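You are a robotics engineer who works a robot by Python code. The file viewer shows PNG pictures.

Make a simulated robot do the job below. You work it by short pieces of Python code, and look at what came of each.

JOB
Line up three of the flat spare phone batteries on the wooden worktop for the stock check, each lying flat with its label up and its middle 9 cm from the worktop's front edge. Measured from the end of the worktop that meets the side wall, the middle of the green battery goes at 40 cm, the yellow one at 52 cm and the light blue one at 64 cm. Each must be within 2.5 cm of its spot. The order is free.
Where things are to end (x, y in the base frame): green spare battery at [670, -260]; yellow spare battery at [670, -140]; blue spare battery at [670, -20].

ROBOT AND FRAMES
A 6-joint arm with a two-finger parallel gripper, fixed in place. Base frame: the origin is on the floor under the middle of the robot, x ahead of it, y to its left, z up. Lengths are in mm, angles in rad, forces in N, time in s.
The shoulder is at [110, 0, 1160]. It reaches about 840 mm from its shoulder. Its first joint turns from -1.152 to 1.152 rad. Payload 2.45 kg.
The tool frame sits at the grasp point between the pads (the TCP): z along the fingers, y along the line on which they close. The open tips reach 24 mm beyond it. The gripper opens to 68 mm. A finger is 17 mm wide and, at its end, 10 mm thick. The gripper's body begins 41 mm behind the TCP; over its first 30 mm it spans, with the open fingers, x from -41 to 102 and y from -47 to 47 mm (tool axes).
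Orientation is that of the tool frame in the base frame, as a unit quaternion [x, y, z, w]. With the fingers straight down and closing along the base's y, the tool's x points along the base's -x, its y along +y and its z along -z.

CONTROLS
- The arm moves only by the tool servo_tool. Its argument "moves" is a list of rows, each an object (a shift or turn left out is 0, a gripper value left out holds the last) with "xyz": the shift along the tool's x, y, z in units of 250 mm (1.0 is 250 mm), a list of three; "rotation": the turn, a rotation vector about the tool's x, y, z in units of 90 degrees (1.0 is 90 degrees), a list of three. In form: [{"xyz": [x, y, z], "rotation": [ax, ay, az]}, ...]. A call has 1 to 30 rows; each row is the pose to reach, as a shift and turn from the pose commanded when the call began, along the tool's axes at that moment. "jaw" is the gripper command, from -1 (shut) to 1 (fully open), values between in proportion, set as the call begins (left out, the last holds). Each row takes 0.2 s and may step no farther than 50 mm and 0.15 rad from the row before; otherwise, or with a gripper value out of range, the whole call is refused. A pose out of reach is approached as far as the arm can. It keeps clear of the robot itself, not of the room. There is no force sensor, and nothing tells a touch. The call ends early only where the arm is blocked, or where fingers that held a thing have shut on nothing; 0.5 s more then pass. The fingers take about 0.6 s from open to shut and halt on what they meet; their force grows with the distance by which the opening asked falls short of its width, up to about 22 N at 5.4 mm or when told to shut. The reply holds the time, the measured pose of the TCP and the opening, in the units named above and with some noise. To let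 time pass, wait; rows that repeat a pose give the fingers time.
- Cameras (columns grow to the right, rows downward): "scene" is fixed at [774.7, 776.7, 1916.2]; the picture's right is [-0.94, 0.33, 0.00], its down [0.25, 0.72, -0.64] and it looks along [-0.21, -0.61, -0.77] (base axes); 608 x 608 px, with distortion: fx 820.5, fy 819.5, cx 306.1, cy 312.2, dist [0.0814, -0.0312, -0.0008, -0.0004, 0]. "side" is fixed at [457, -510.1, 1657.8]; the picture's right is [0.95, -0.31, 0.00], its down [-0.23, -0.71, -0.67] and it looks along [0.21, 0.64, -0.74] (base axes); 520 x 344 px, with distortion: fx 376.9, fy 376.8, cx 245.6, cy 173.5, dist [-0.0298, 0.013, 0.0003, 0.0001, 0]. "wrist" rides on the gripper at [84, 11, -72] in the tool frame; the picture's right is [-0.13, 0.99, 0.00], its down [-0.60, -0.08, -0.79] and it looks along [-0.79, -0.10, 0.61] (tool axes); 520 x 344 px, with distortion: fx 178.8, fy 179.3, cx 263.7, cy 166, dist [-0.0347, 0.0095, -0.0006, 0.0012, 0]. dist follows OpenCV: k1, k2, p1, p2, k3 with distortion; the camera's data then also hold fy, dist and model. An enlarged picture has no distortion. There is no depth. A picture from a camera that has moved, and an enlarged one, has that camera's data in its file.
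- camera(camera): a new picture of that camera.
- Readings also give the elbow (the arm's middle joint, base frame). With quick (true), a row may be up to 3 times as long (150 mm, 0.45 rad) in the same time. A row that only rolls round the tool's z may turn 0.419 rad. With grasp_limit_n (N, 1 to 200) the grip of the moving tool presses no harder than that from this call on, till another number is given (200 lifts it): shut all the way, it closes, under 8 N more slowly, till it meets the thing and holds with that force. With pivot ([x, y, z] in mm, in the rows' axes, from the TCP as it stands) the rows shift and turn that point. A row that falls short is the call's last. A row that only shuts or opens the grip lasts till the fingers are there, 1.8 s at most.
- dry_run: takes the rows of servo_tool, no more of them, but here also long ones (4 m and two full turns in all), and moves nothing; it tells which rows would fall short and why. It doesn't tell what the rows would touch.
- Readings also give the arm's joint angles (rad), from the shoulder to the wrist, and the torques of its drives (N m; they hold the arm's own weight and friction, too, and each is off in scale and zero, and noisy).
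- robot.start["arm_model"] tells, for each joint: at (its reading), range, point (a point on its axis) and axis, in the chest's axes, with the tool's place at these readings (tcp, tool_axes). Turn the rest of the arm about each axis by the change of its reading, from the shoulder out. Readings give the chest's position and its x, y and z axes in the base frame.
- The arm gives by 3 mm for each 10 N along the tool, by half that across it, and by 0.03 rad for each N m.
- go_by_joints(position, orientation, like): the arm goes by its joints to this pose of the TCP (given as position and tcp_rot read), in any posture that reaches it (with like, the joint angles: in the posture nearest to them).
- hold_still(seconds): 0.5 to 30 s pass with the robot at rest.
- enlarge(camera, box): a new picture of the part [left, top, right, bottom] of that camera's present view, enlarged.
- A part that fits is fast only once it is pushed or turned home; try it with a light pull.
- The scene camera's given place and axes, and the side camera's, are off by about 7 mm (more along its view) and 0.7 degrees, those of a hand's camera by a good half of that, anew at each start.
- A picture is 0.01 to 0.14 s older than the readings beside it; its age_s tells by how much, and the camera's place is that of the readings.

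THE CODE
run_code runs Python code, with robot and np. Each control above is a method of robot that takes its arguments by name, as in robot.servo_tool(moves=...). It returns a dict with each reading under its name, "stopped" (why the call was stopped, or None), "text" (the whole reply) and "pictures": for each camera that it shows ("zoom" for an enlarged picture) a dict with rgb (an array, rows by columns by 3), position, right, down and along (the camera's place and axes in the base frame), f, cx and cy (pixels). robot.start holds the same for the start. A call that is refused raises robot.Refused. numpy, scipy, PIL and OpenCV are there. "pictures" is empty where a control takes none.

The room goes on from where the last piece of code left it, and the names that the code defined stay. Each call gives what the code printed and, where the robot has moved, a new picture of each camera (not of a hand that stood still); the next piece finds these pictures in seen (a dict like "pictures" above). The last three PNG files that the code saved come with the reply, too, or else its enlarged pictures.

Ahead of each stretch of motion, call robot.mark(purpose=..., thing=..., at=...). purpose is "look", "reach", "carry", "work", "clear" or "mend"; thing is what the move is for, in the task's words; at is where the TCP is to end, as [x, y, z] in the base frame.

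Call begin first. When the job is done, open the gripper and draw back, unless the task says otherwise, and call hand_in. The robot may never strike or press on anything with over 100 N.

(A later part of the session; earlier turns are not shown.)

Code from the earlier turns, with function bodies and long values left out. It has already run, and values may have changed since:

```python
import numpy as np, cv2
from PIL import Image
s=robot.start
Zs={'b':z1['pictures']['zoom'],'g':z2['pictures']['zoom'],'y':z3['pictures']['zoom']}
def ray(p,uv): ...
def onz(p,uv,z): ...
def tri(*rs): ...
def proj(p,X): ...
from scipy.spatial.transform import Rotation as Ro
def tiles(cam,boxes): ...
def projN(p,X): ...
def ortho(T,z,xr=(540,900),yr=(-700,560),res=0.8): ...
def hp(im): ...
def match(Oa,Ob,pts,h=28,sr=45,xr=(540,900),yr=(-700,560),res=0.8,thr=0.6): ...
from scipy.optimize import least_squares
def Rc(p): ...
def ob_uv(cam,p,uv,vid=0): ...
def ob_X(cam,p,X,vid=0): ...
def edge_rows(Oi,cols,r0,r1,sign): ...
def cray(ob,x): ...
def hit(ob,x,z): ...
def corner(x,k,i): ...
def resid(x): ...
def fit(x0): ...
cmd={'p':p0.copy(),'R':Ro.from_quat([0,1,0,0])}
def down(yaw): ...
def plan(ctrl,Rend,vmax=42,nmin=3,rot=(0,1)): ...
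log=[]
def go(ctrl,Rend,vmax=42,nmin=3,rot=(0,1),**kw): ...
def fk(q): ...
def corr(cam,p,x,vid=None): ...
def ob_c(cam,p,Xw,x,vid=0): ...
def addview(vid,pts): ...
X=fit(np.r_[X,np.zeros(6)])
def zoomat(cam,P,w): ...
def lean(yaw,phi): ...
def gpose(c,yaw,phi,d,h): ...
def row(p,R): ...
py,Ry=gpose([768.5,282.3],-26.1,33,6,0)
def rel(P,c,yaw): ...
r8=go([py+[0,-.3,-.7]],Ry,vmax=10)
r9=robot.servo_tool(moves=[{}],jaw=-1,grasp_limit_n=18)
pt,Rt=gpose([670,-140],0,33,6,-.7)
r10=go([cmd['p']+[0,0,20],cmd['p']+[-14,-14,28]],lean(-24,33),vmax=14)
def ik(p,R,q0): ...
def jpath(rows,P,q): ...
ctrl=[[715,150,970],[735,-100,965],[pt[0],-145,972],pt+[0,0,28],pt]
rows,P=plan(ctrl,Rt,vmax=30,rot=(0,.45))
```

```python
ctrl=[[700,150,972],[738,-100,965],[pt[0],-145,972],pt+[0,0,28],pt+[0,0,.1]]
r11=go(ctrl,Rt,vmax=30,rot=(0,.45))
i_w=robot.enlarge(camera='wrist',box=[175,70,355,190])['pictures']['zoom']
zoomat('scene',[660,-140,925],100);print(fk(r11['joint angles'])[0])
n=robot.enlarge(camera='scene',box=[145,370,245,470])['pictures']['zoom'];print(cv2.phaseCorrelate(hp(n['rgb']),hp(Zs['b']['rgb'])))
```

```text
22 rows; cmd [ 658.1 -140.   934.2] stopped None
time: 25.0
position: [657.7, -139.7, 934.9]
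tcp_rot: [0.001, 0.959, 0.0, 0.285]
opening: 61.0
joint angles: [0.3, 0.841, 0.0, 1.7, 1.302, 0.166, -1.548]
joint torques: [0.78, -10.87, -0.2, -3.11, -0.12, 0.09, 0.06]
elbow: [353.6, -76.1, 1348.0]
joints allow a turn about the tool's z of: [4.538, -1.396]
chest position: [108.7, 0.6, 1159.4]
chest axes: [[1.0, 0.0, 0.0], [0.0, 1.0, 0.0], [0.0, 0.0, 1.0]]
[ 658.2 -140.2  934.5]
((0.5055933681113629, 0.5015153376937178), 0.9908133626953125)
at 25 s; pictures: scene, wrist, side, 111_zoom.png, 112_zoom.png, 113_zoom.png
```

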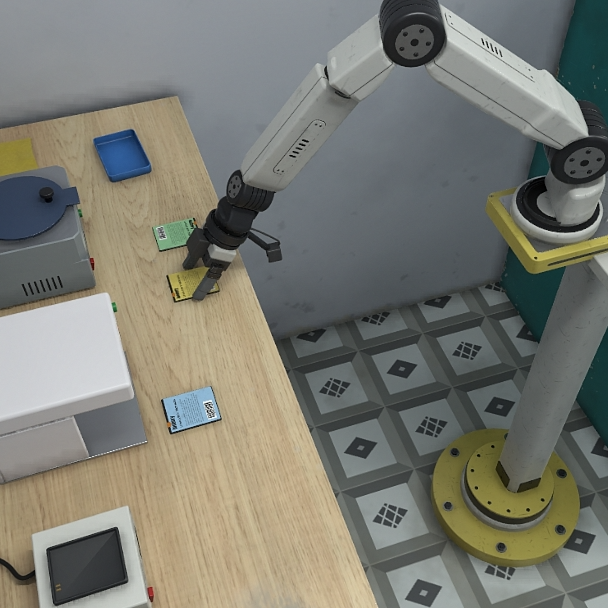

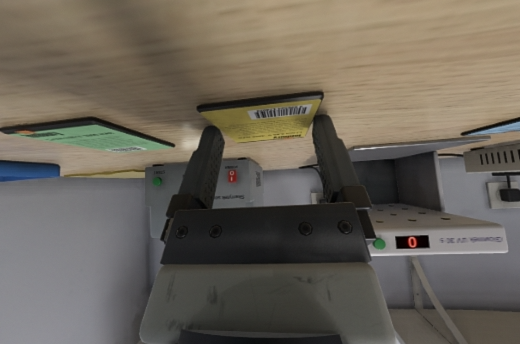

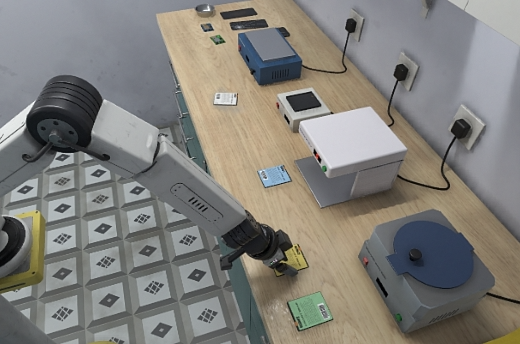

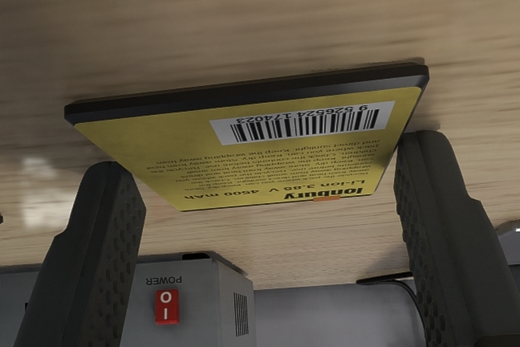

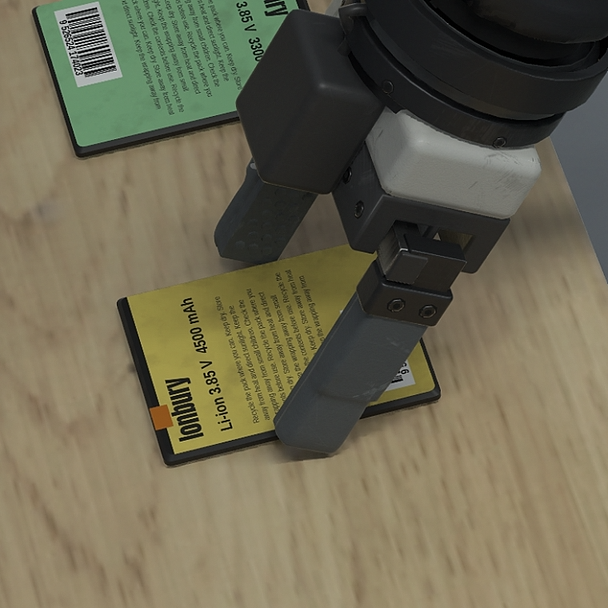

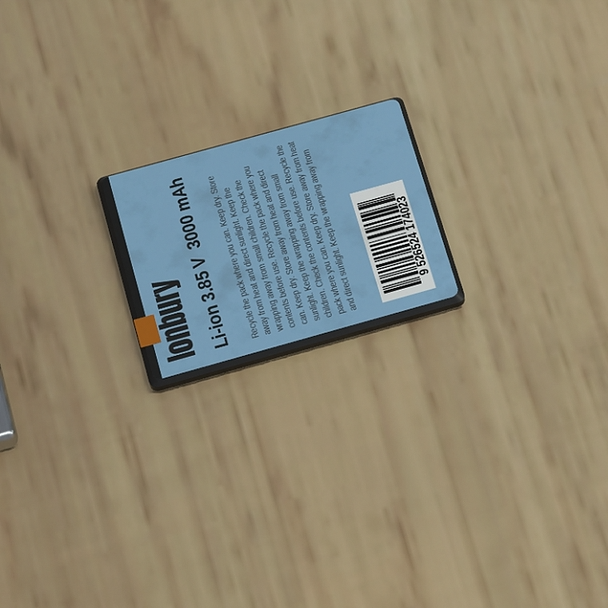

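```python
SC=corr('scene',s['pictures']['scene'],X);SD=corr('side',s['pictures']['side'],X)
hood=[tri(ray(SC,a),ray(SD,b)) for a,b in [((107,293),(330,170)),((131,383),(300,122)),((117,307),(322,168))]];print(hood)
pb=np.array([728.5,100,934.0]);Rb=down(-.2)
ctrl=[cmd['p']+[0,0,45],cmd['p']+[0,0,55],[715,100,990],pb+[0,0,45],pb+[0,0,14]]
rows,P=plan(ctrl,Rb,vmax=32,rot=(.05,.9));jpath(rows,P,r11['joint angles'])
dr=robot.dry_run(moves=rows)['text'];print(dr)
if 'every row' in dr and min(h[0][0] for h in hood)>788:
    robot.mark(purpose='clear',thing='yellow spare battery',at=cmd['p'].tolist())
    print(robot.servo_tool(moves=[{}],jaw=1)['opening'])
    robot.mark(purpose='reach',thing='blue spare battery',at=pb.tolist())
    r12=go(ctrl,Rb,vmax=32,rot=(.05,.9))
    j_sc=zoomat('scene',[730,100,920],100);j_sd=zoomat('side',[730,100,920],78)
    j_w=robot.enlarge(camera='wrist',box=[175,50,365,177])['pictures']['zoom'];print(fk(r12['joint angles'])[0])
```

```text
[(array([ 802.1,  -33.8, 1050.1]), [np.float64(0.7148147805488327), np.float64(0.714814780548915)]), (array([ 800.7,  131.2, 1053.4]), [np.float64(0.7819054622585414), np.float64(0.7819054622586729)]), (array([ 794. ,  -14. , 1038.8]), [np.float64(0.4698115959914731), np.float64(0.46981159599149075)])]
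[ 658.1 -140.   937.7] [0.3, 0.83, 0.0, 1.7, 1.27, 0.17, -1.52]
[ 658.2 -139.3  948.3] [0.3, 0.81, 0.0, 1.71, 1.17, 0.18, -1.41]
[ 660.2 -131.   963.5] [0.28, 0.77, 0.0, 1.7, 0.75, 0.21, -0.98]
[ 665.6 -109.3  973.9] [0.23, 0.76, 0.0, 1.66, 0.39, 0.27, -0.58]
[672.9 -80.9 979.5] [0.16, 0.76, 0.0, 1.61, 0.18, 0.37, -0.32]
[680.4 -52.1 982.1] [0.1, 0.79, 0.0, 1.54, 0.07, 0.48, -0.16]
[688.1 -23.4 983.2] [0.04, 0.82, 0.0, 1.46, 0.02, 0.59, -0.06]
[696.1   5.4 983.1] [-0.01, 0.87, 0.0, 1.35, -0.0, 0.72, 0.01]
[704.5  34.  981.6] [-0.06, 0.93, 0.0, 1.23, -0.01, 0.84, 0.07]
[713.3  62.3 978.2] [-0.1, 1.02, 0.0, 1.08, -0.01, 0.98, 0.11]
[721.2  85.  972.1] [-0.14, 1.11, 0.0, 0.93, -0.0, 1.1, 0.14]
[726.9  97.9 961.8] [-0.16, 1.16, 0.0, 0.85, -0.0, 1.13, 0.16]
[728.4 100.  951.6] [-0.16, 1.19, 0.0, 0.83, -0.0, 1.12, 0.16]
[728.5 100.  948. ] [-0.16, 1.2, 0.0, 0.83, -0.0, 1.12, 0.16]
every row is in reach
67.5
14 rows; cmd [728.5 100.  948. ] stopped None
time: 28.8
position: [728.8, 101.3, 947.7]
tcp_rot: [0.002, 1.0, 0.0, -0.002]
opening: 68.2
joint angles: [-0.161, 1.199, 0.0, 0.822, 0.0, 1.124, 0.166]
joint torques: [0.29, -14.79, -0.15, -5.16, 0.01, -0.02, 0.04]
elbow: [413.6, 50.4, 1251.2]
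joints allow a turn about the tool's z of: [2.793, -3.142]
chest position: [108.7, 0.6, 1159.4]
chest axes: [[1.0, 0.0, 0.0], [0.0, 1.0, 0.0], [0.0, 0.0, 1.0]]
[728.4 100.4 947.8]
at 29 s; pictures: scene, wrist, side, 118_zoom.png, 119_zoom.png, 120_zoom.png
```

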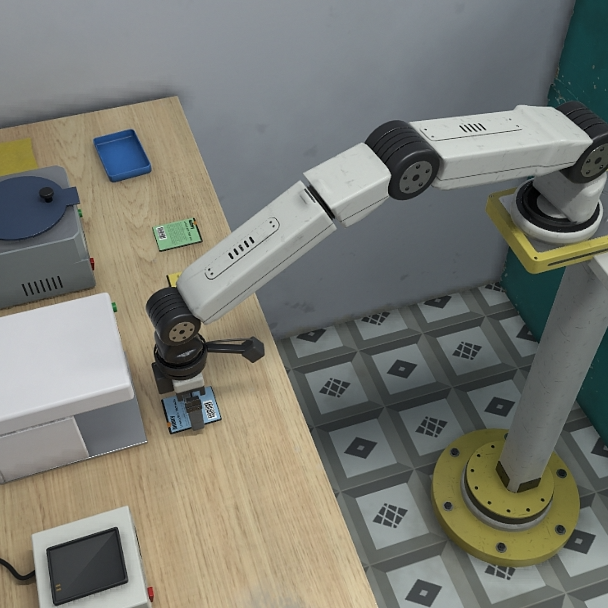

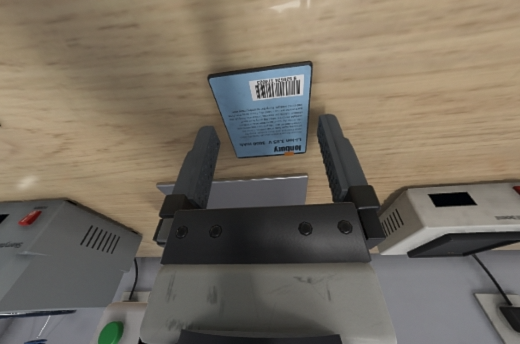

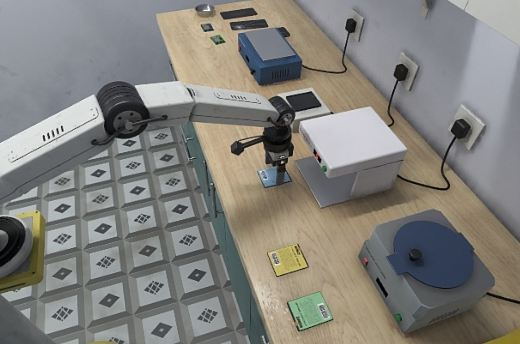

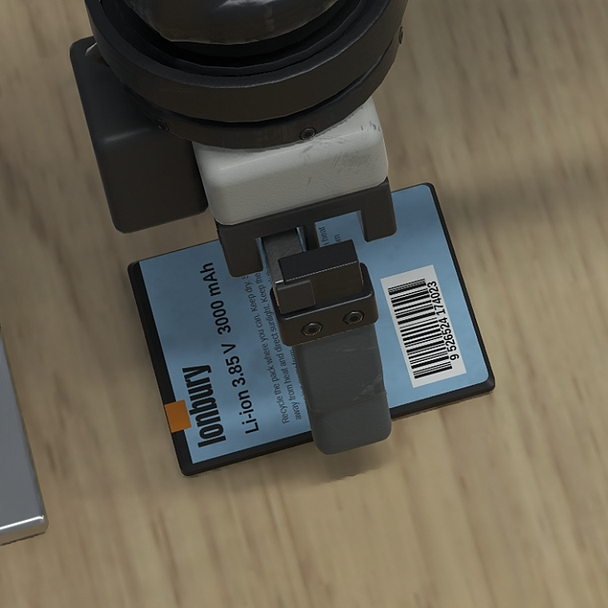

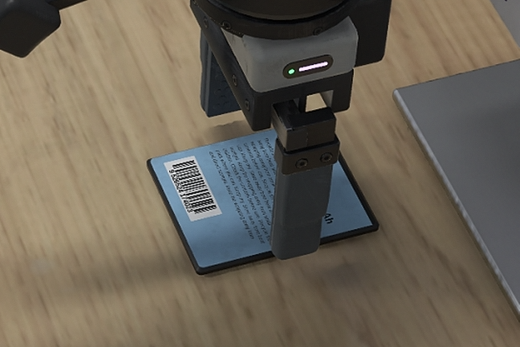

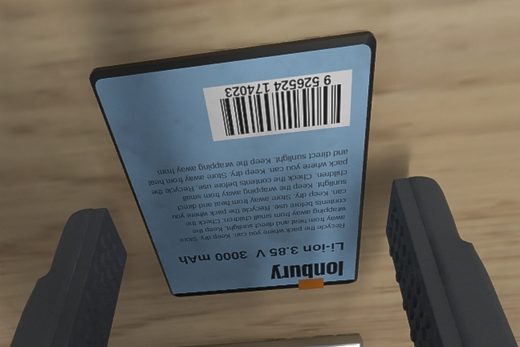

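```python
r13=go([pb+[0,0,-.1]],Rb,vmax=10)
r14=robot.servo_tool(moves=[{}],jaw=-1,grasp_limit_n=15);print(r14['opening'],r14['position'],r14['stopped'])
if 59.5<r14['opening']<62.8 and fk(r14['joint angles'])[0][2]<935.5 and not r13['stopped']:
    pe=np.array([668.2,-20,934.0])
    robot.mark(purpose='carry',thing='blue spare battery',at=pe.tolist())
    r15=go([pb+[0,0,28],pb+[0,0,30],pe+[0,0,30],pe+[0,0,28],pe],down(0),vmax=24)
k_w=robot.enlarge(camera='wrist',box=[170,55,370,188])['pictures']['zoom']
zoomat('scene',cmd['p']-[0,0,10],100);print(fk(log[-1][2]['joint angles'])[0])
```

```text
3 rows; cmd [728.5 100.  933.9] stopped None
time: 29.8
position: [728.2, 100.8, 933.4]
tcp_rot: [0.002, 1.0, 0.0, -0.002]
opening: 68.2
joint angles: [-0.161, 1.222, 0.0, 0.819, 0.0, 1.103, 0.164]
joint torques: [0.5, -14.4, -0.21, -4.43, -0.04, -0.11, 0.06]
elbow: [412.7, 50.5, 1241.2]
joints allow a turn about the tool's z of: [2.793, -3.142]
chest position: [108.7, 0.6, 1159.4]
chest axes: [[1.0, 0.0, 0.0], [0.0, 1.0, 0.0], [0.0, 0.0, 1.0]]
61.1 [728.3, 100.7, 933.5] None
10 rows; cmd [668.2 -20.  934. ] stopped None
time: 32.8
position: [667.7, -19.3, 934.1]
tcp_rot: [0.002, 1.0, 0.0, -0.002]
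opening: 61.1
joint angles: [0.033, 0.979, 0.0, 1.299, 0.0, 0.866, -0.03]
joint torques: [0.51, -13.53, -0.15, -4.54, -0.02, 0.01, 0.04]
elbow: [389.0, -9.4, 1314.1]
joints allow a turn about the tool's z of: [2.967, -2.967]
chest position: [108.7, 0.6, 1159.4]
chest axes: [[1.0, 0.0, 0.0], [0.0, 1.0, 0.0], [0.0, 0.0, 1.0]]
[667.7 -18.5 934.7]
at 33 s; pictures: scene, wrist, side, 125_zoom.png, 126_zoom.png
```

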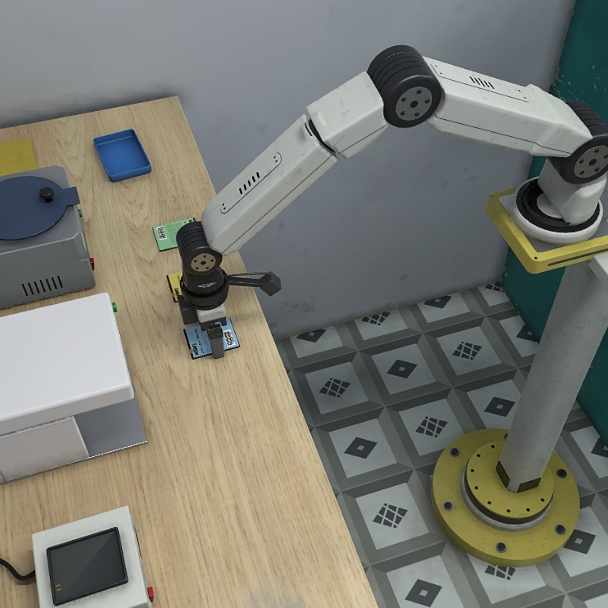

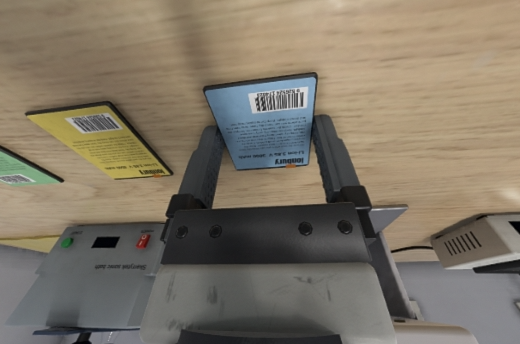

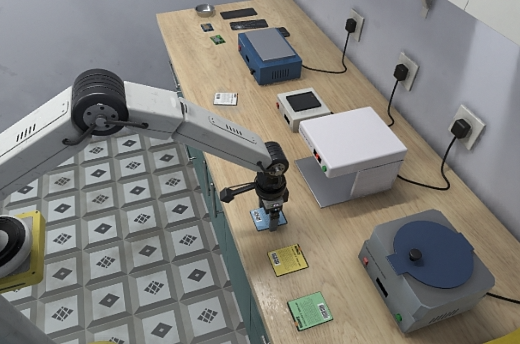

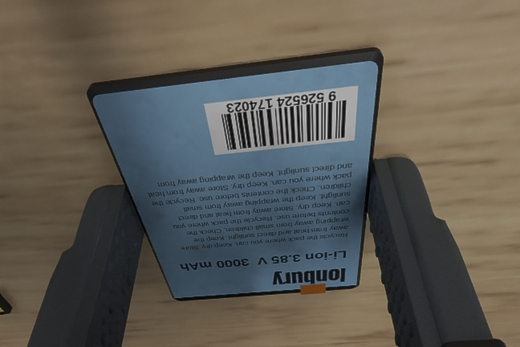

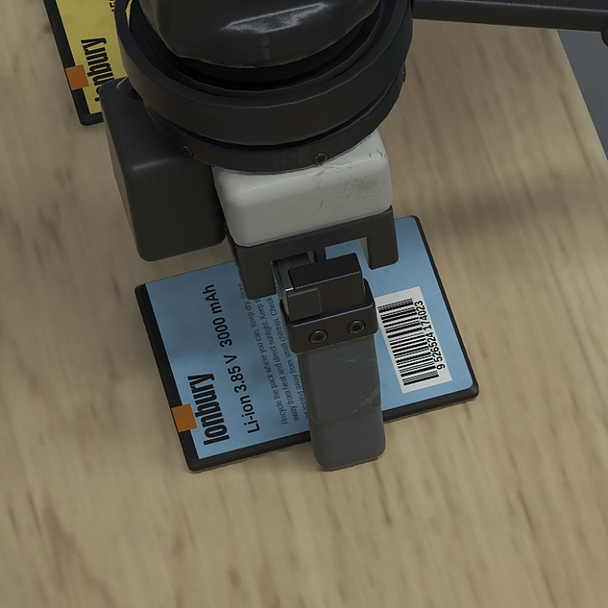

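```python
pz=[570,-20,1050]
robot.mark(purpose='clear',thing='blue spare battery',at=pz)
print(robot.servo_tool(moves=[{}],jaw=1)['opening'])
r16=go([cmd['p']+[0,0,80],pz],down(0),vmax=40)
F1=tiles('scene',[[120,80,320,280],[120,200,320,400]]);F2=tiles('side',[[210,190,360,290],[220,244,370,344]])
outs=[]
for cam,T in (('scene',F1),('side',F2)):
    Oi=ortho([corr(cam,p,X) for p in T],913.5,xr=(550,780),yr=(-690,80),res=.6)
    hsv=cv2.cvtColor(Oi,cv2.COLOR_RGB2HSV)
    for nm,lo,hi,ty in (('green',(45,50,90),(80,255,255),-260),('yellow',(22,125,90),(35,255,255),-140),('blue',(92,45,110),(112,140,255),-20)):
        m=cv2.morphologyEx(cv2.inRange(hsv,lo,hi),cv2.MORPH_CLOSE,np.ones((5,5),np.uint8));m[:,760:]=0
        c=max(cv2.findContours(m,cv2.RETR_EXTERNAL,cv2.CHAIN_APPROX_NONE)[0],key=cv2.contourArea);(u,v),wh,a=cv2.minAreaRect(c)
        print(cam,nm,round(780-v*.6,1),round(80-u*.6,1),np.array(wh)*.6,round(a,1))
        cv2.circle(Oi,(int((80-ty)/.6),int(110/.6)),int(25/.6),(255,0,0),1)
    outs.append(Oi)
Image.fromarray(np.vstack(outs)).save('final.png')
```

```text
68.0
6 rows; cmd [ 570.  -20. 1050.] stopped None
time: 34.7
position: [571.2, -20.2, 1048.6]
tcp_rot: [-0.003, 1.0, 0.0, -0.001]
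opening: 68.0
joint angles: [0.044, 0.506, 0.0, 1.758, 0.0, 0.88, -0.047]
joint torques: [0.65, -9.47, -0.21, -4.61, -0.01, 0.08, -0.01]
elbow: [287.4, -8.2, 1423.3]
joints allow a turn about the tool's z of: [2.967, -2.967]
chest position: [108.7, 0.6, 1159.4]
chest axes: [[1.0, 0.0, 0.0], [0.0, 1.0, 0.0], [0.0, 0.0, 1.0]]
scene green 669.9 -260.2 [60.  71.4] -0.0
scene yellow 669.6 -140.2 [57.6 69.6] -0.0
scene blue 668.7 -18.7 [71.4 59.4] 90.0
side green 669.9 -260.5 [71.4 59.4] 90.0
side yellow 669.3 -139.6 [69.  58.8] 90.0
side blue 669.0 -19.3 [72.  59.4] 90.0
at 35 s; pictures: scene, wrist, side, final.png
```

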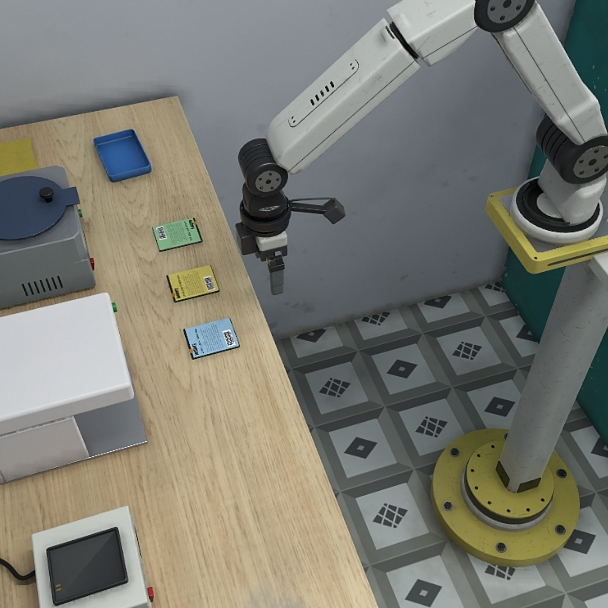

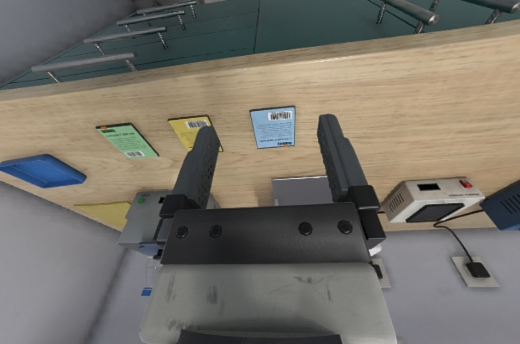

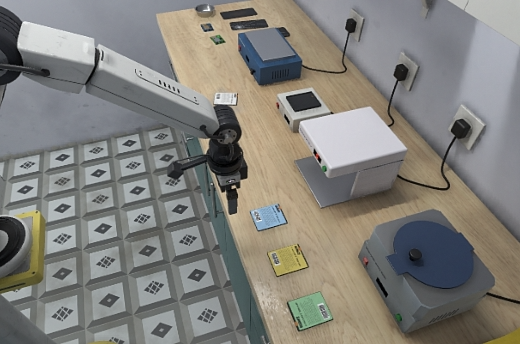

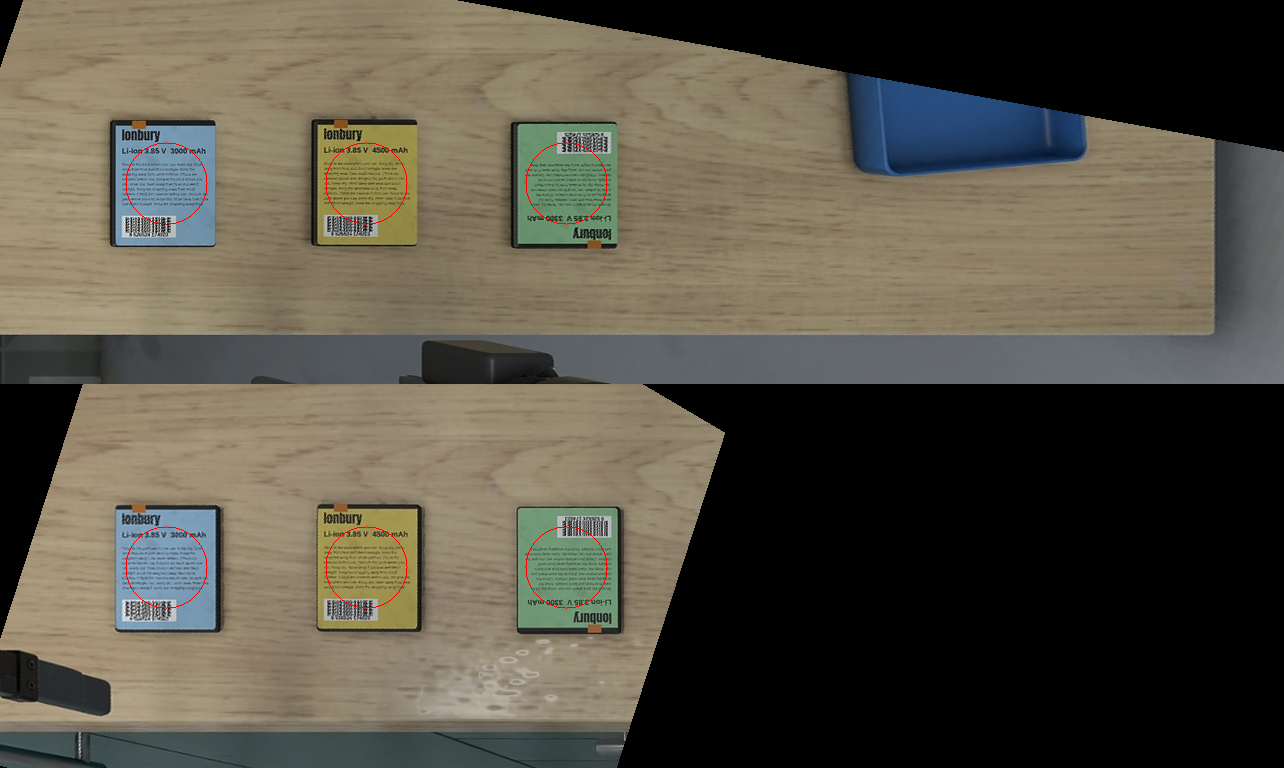

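Request:
hand_in()

```text
Handed in.
```

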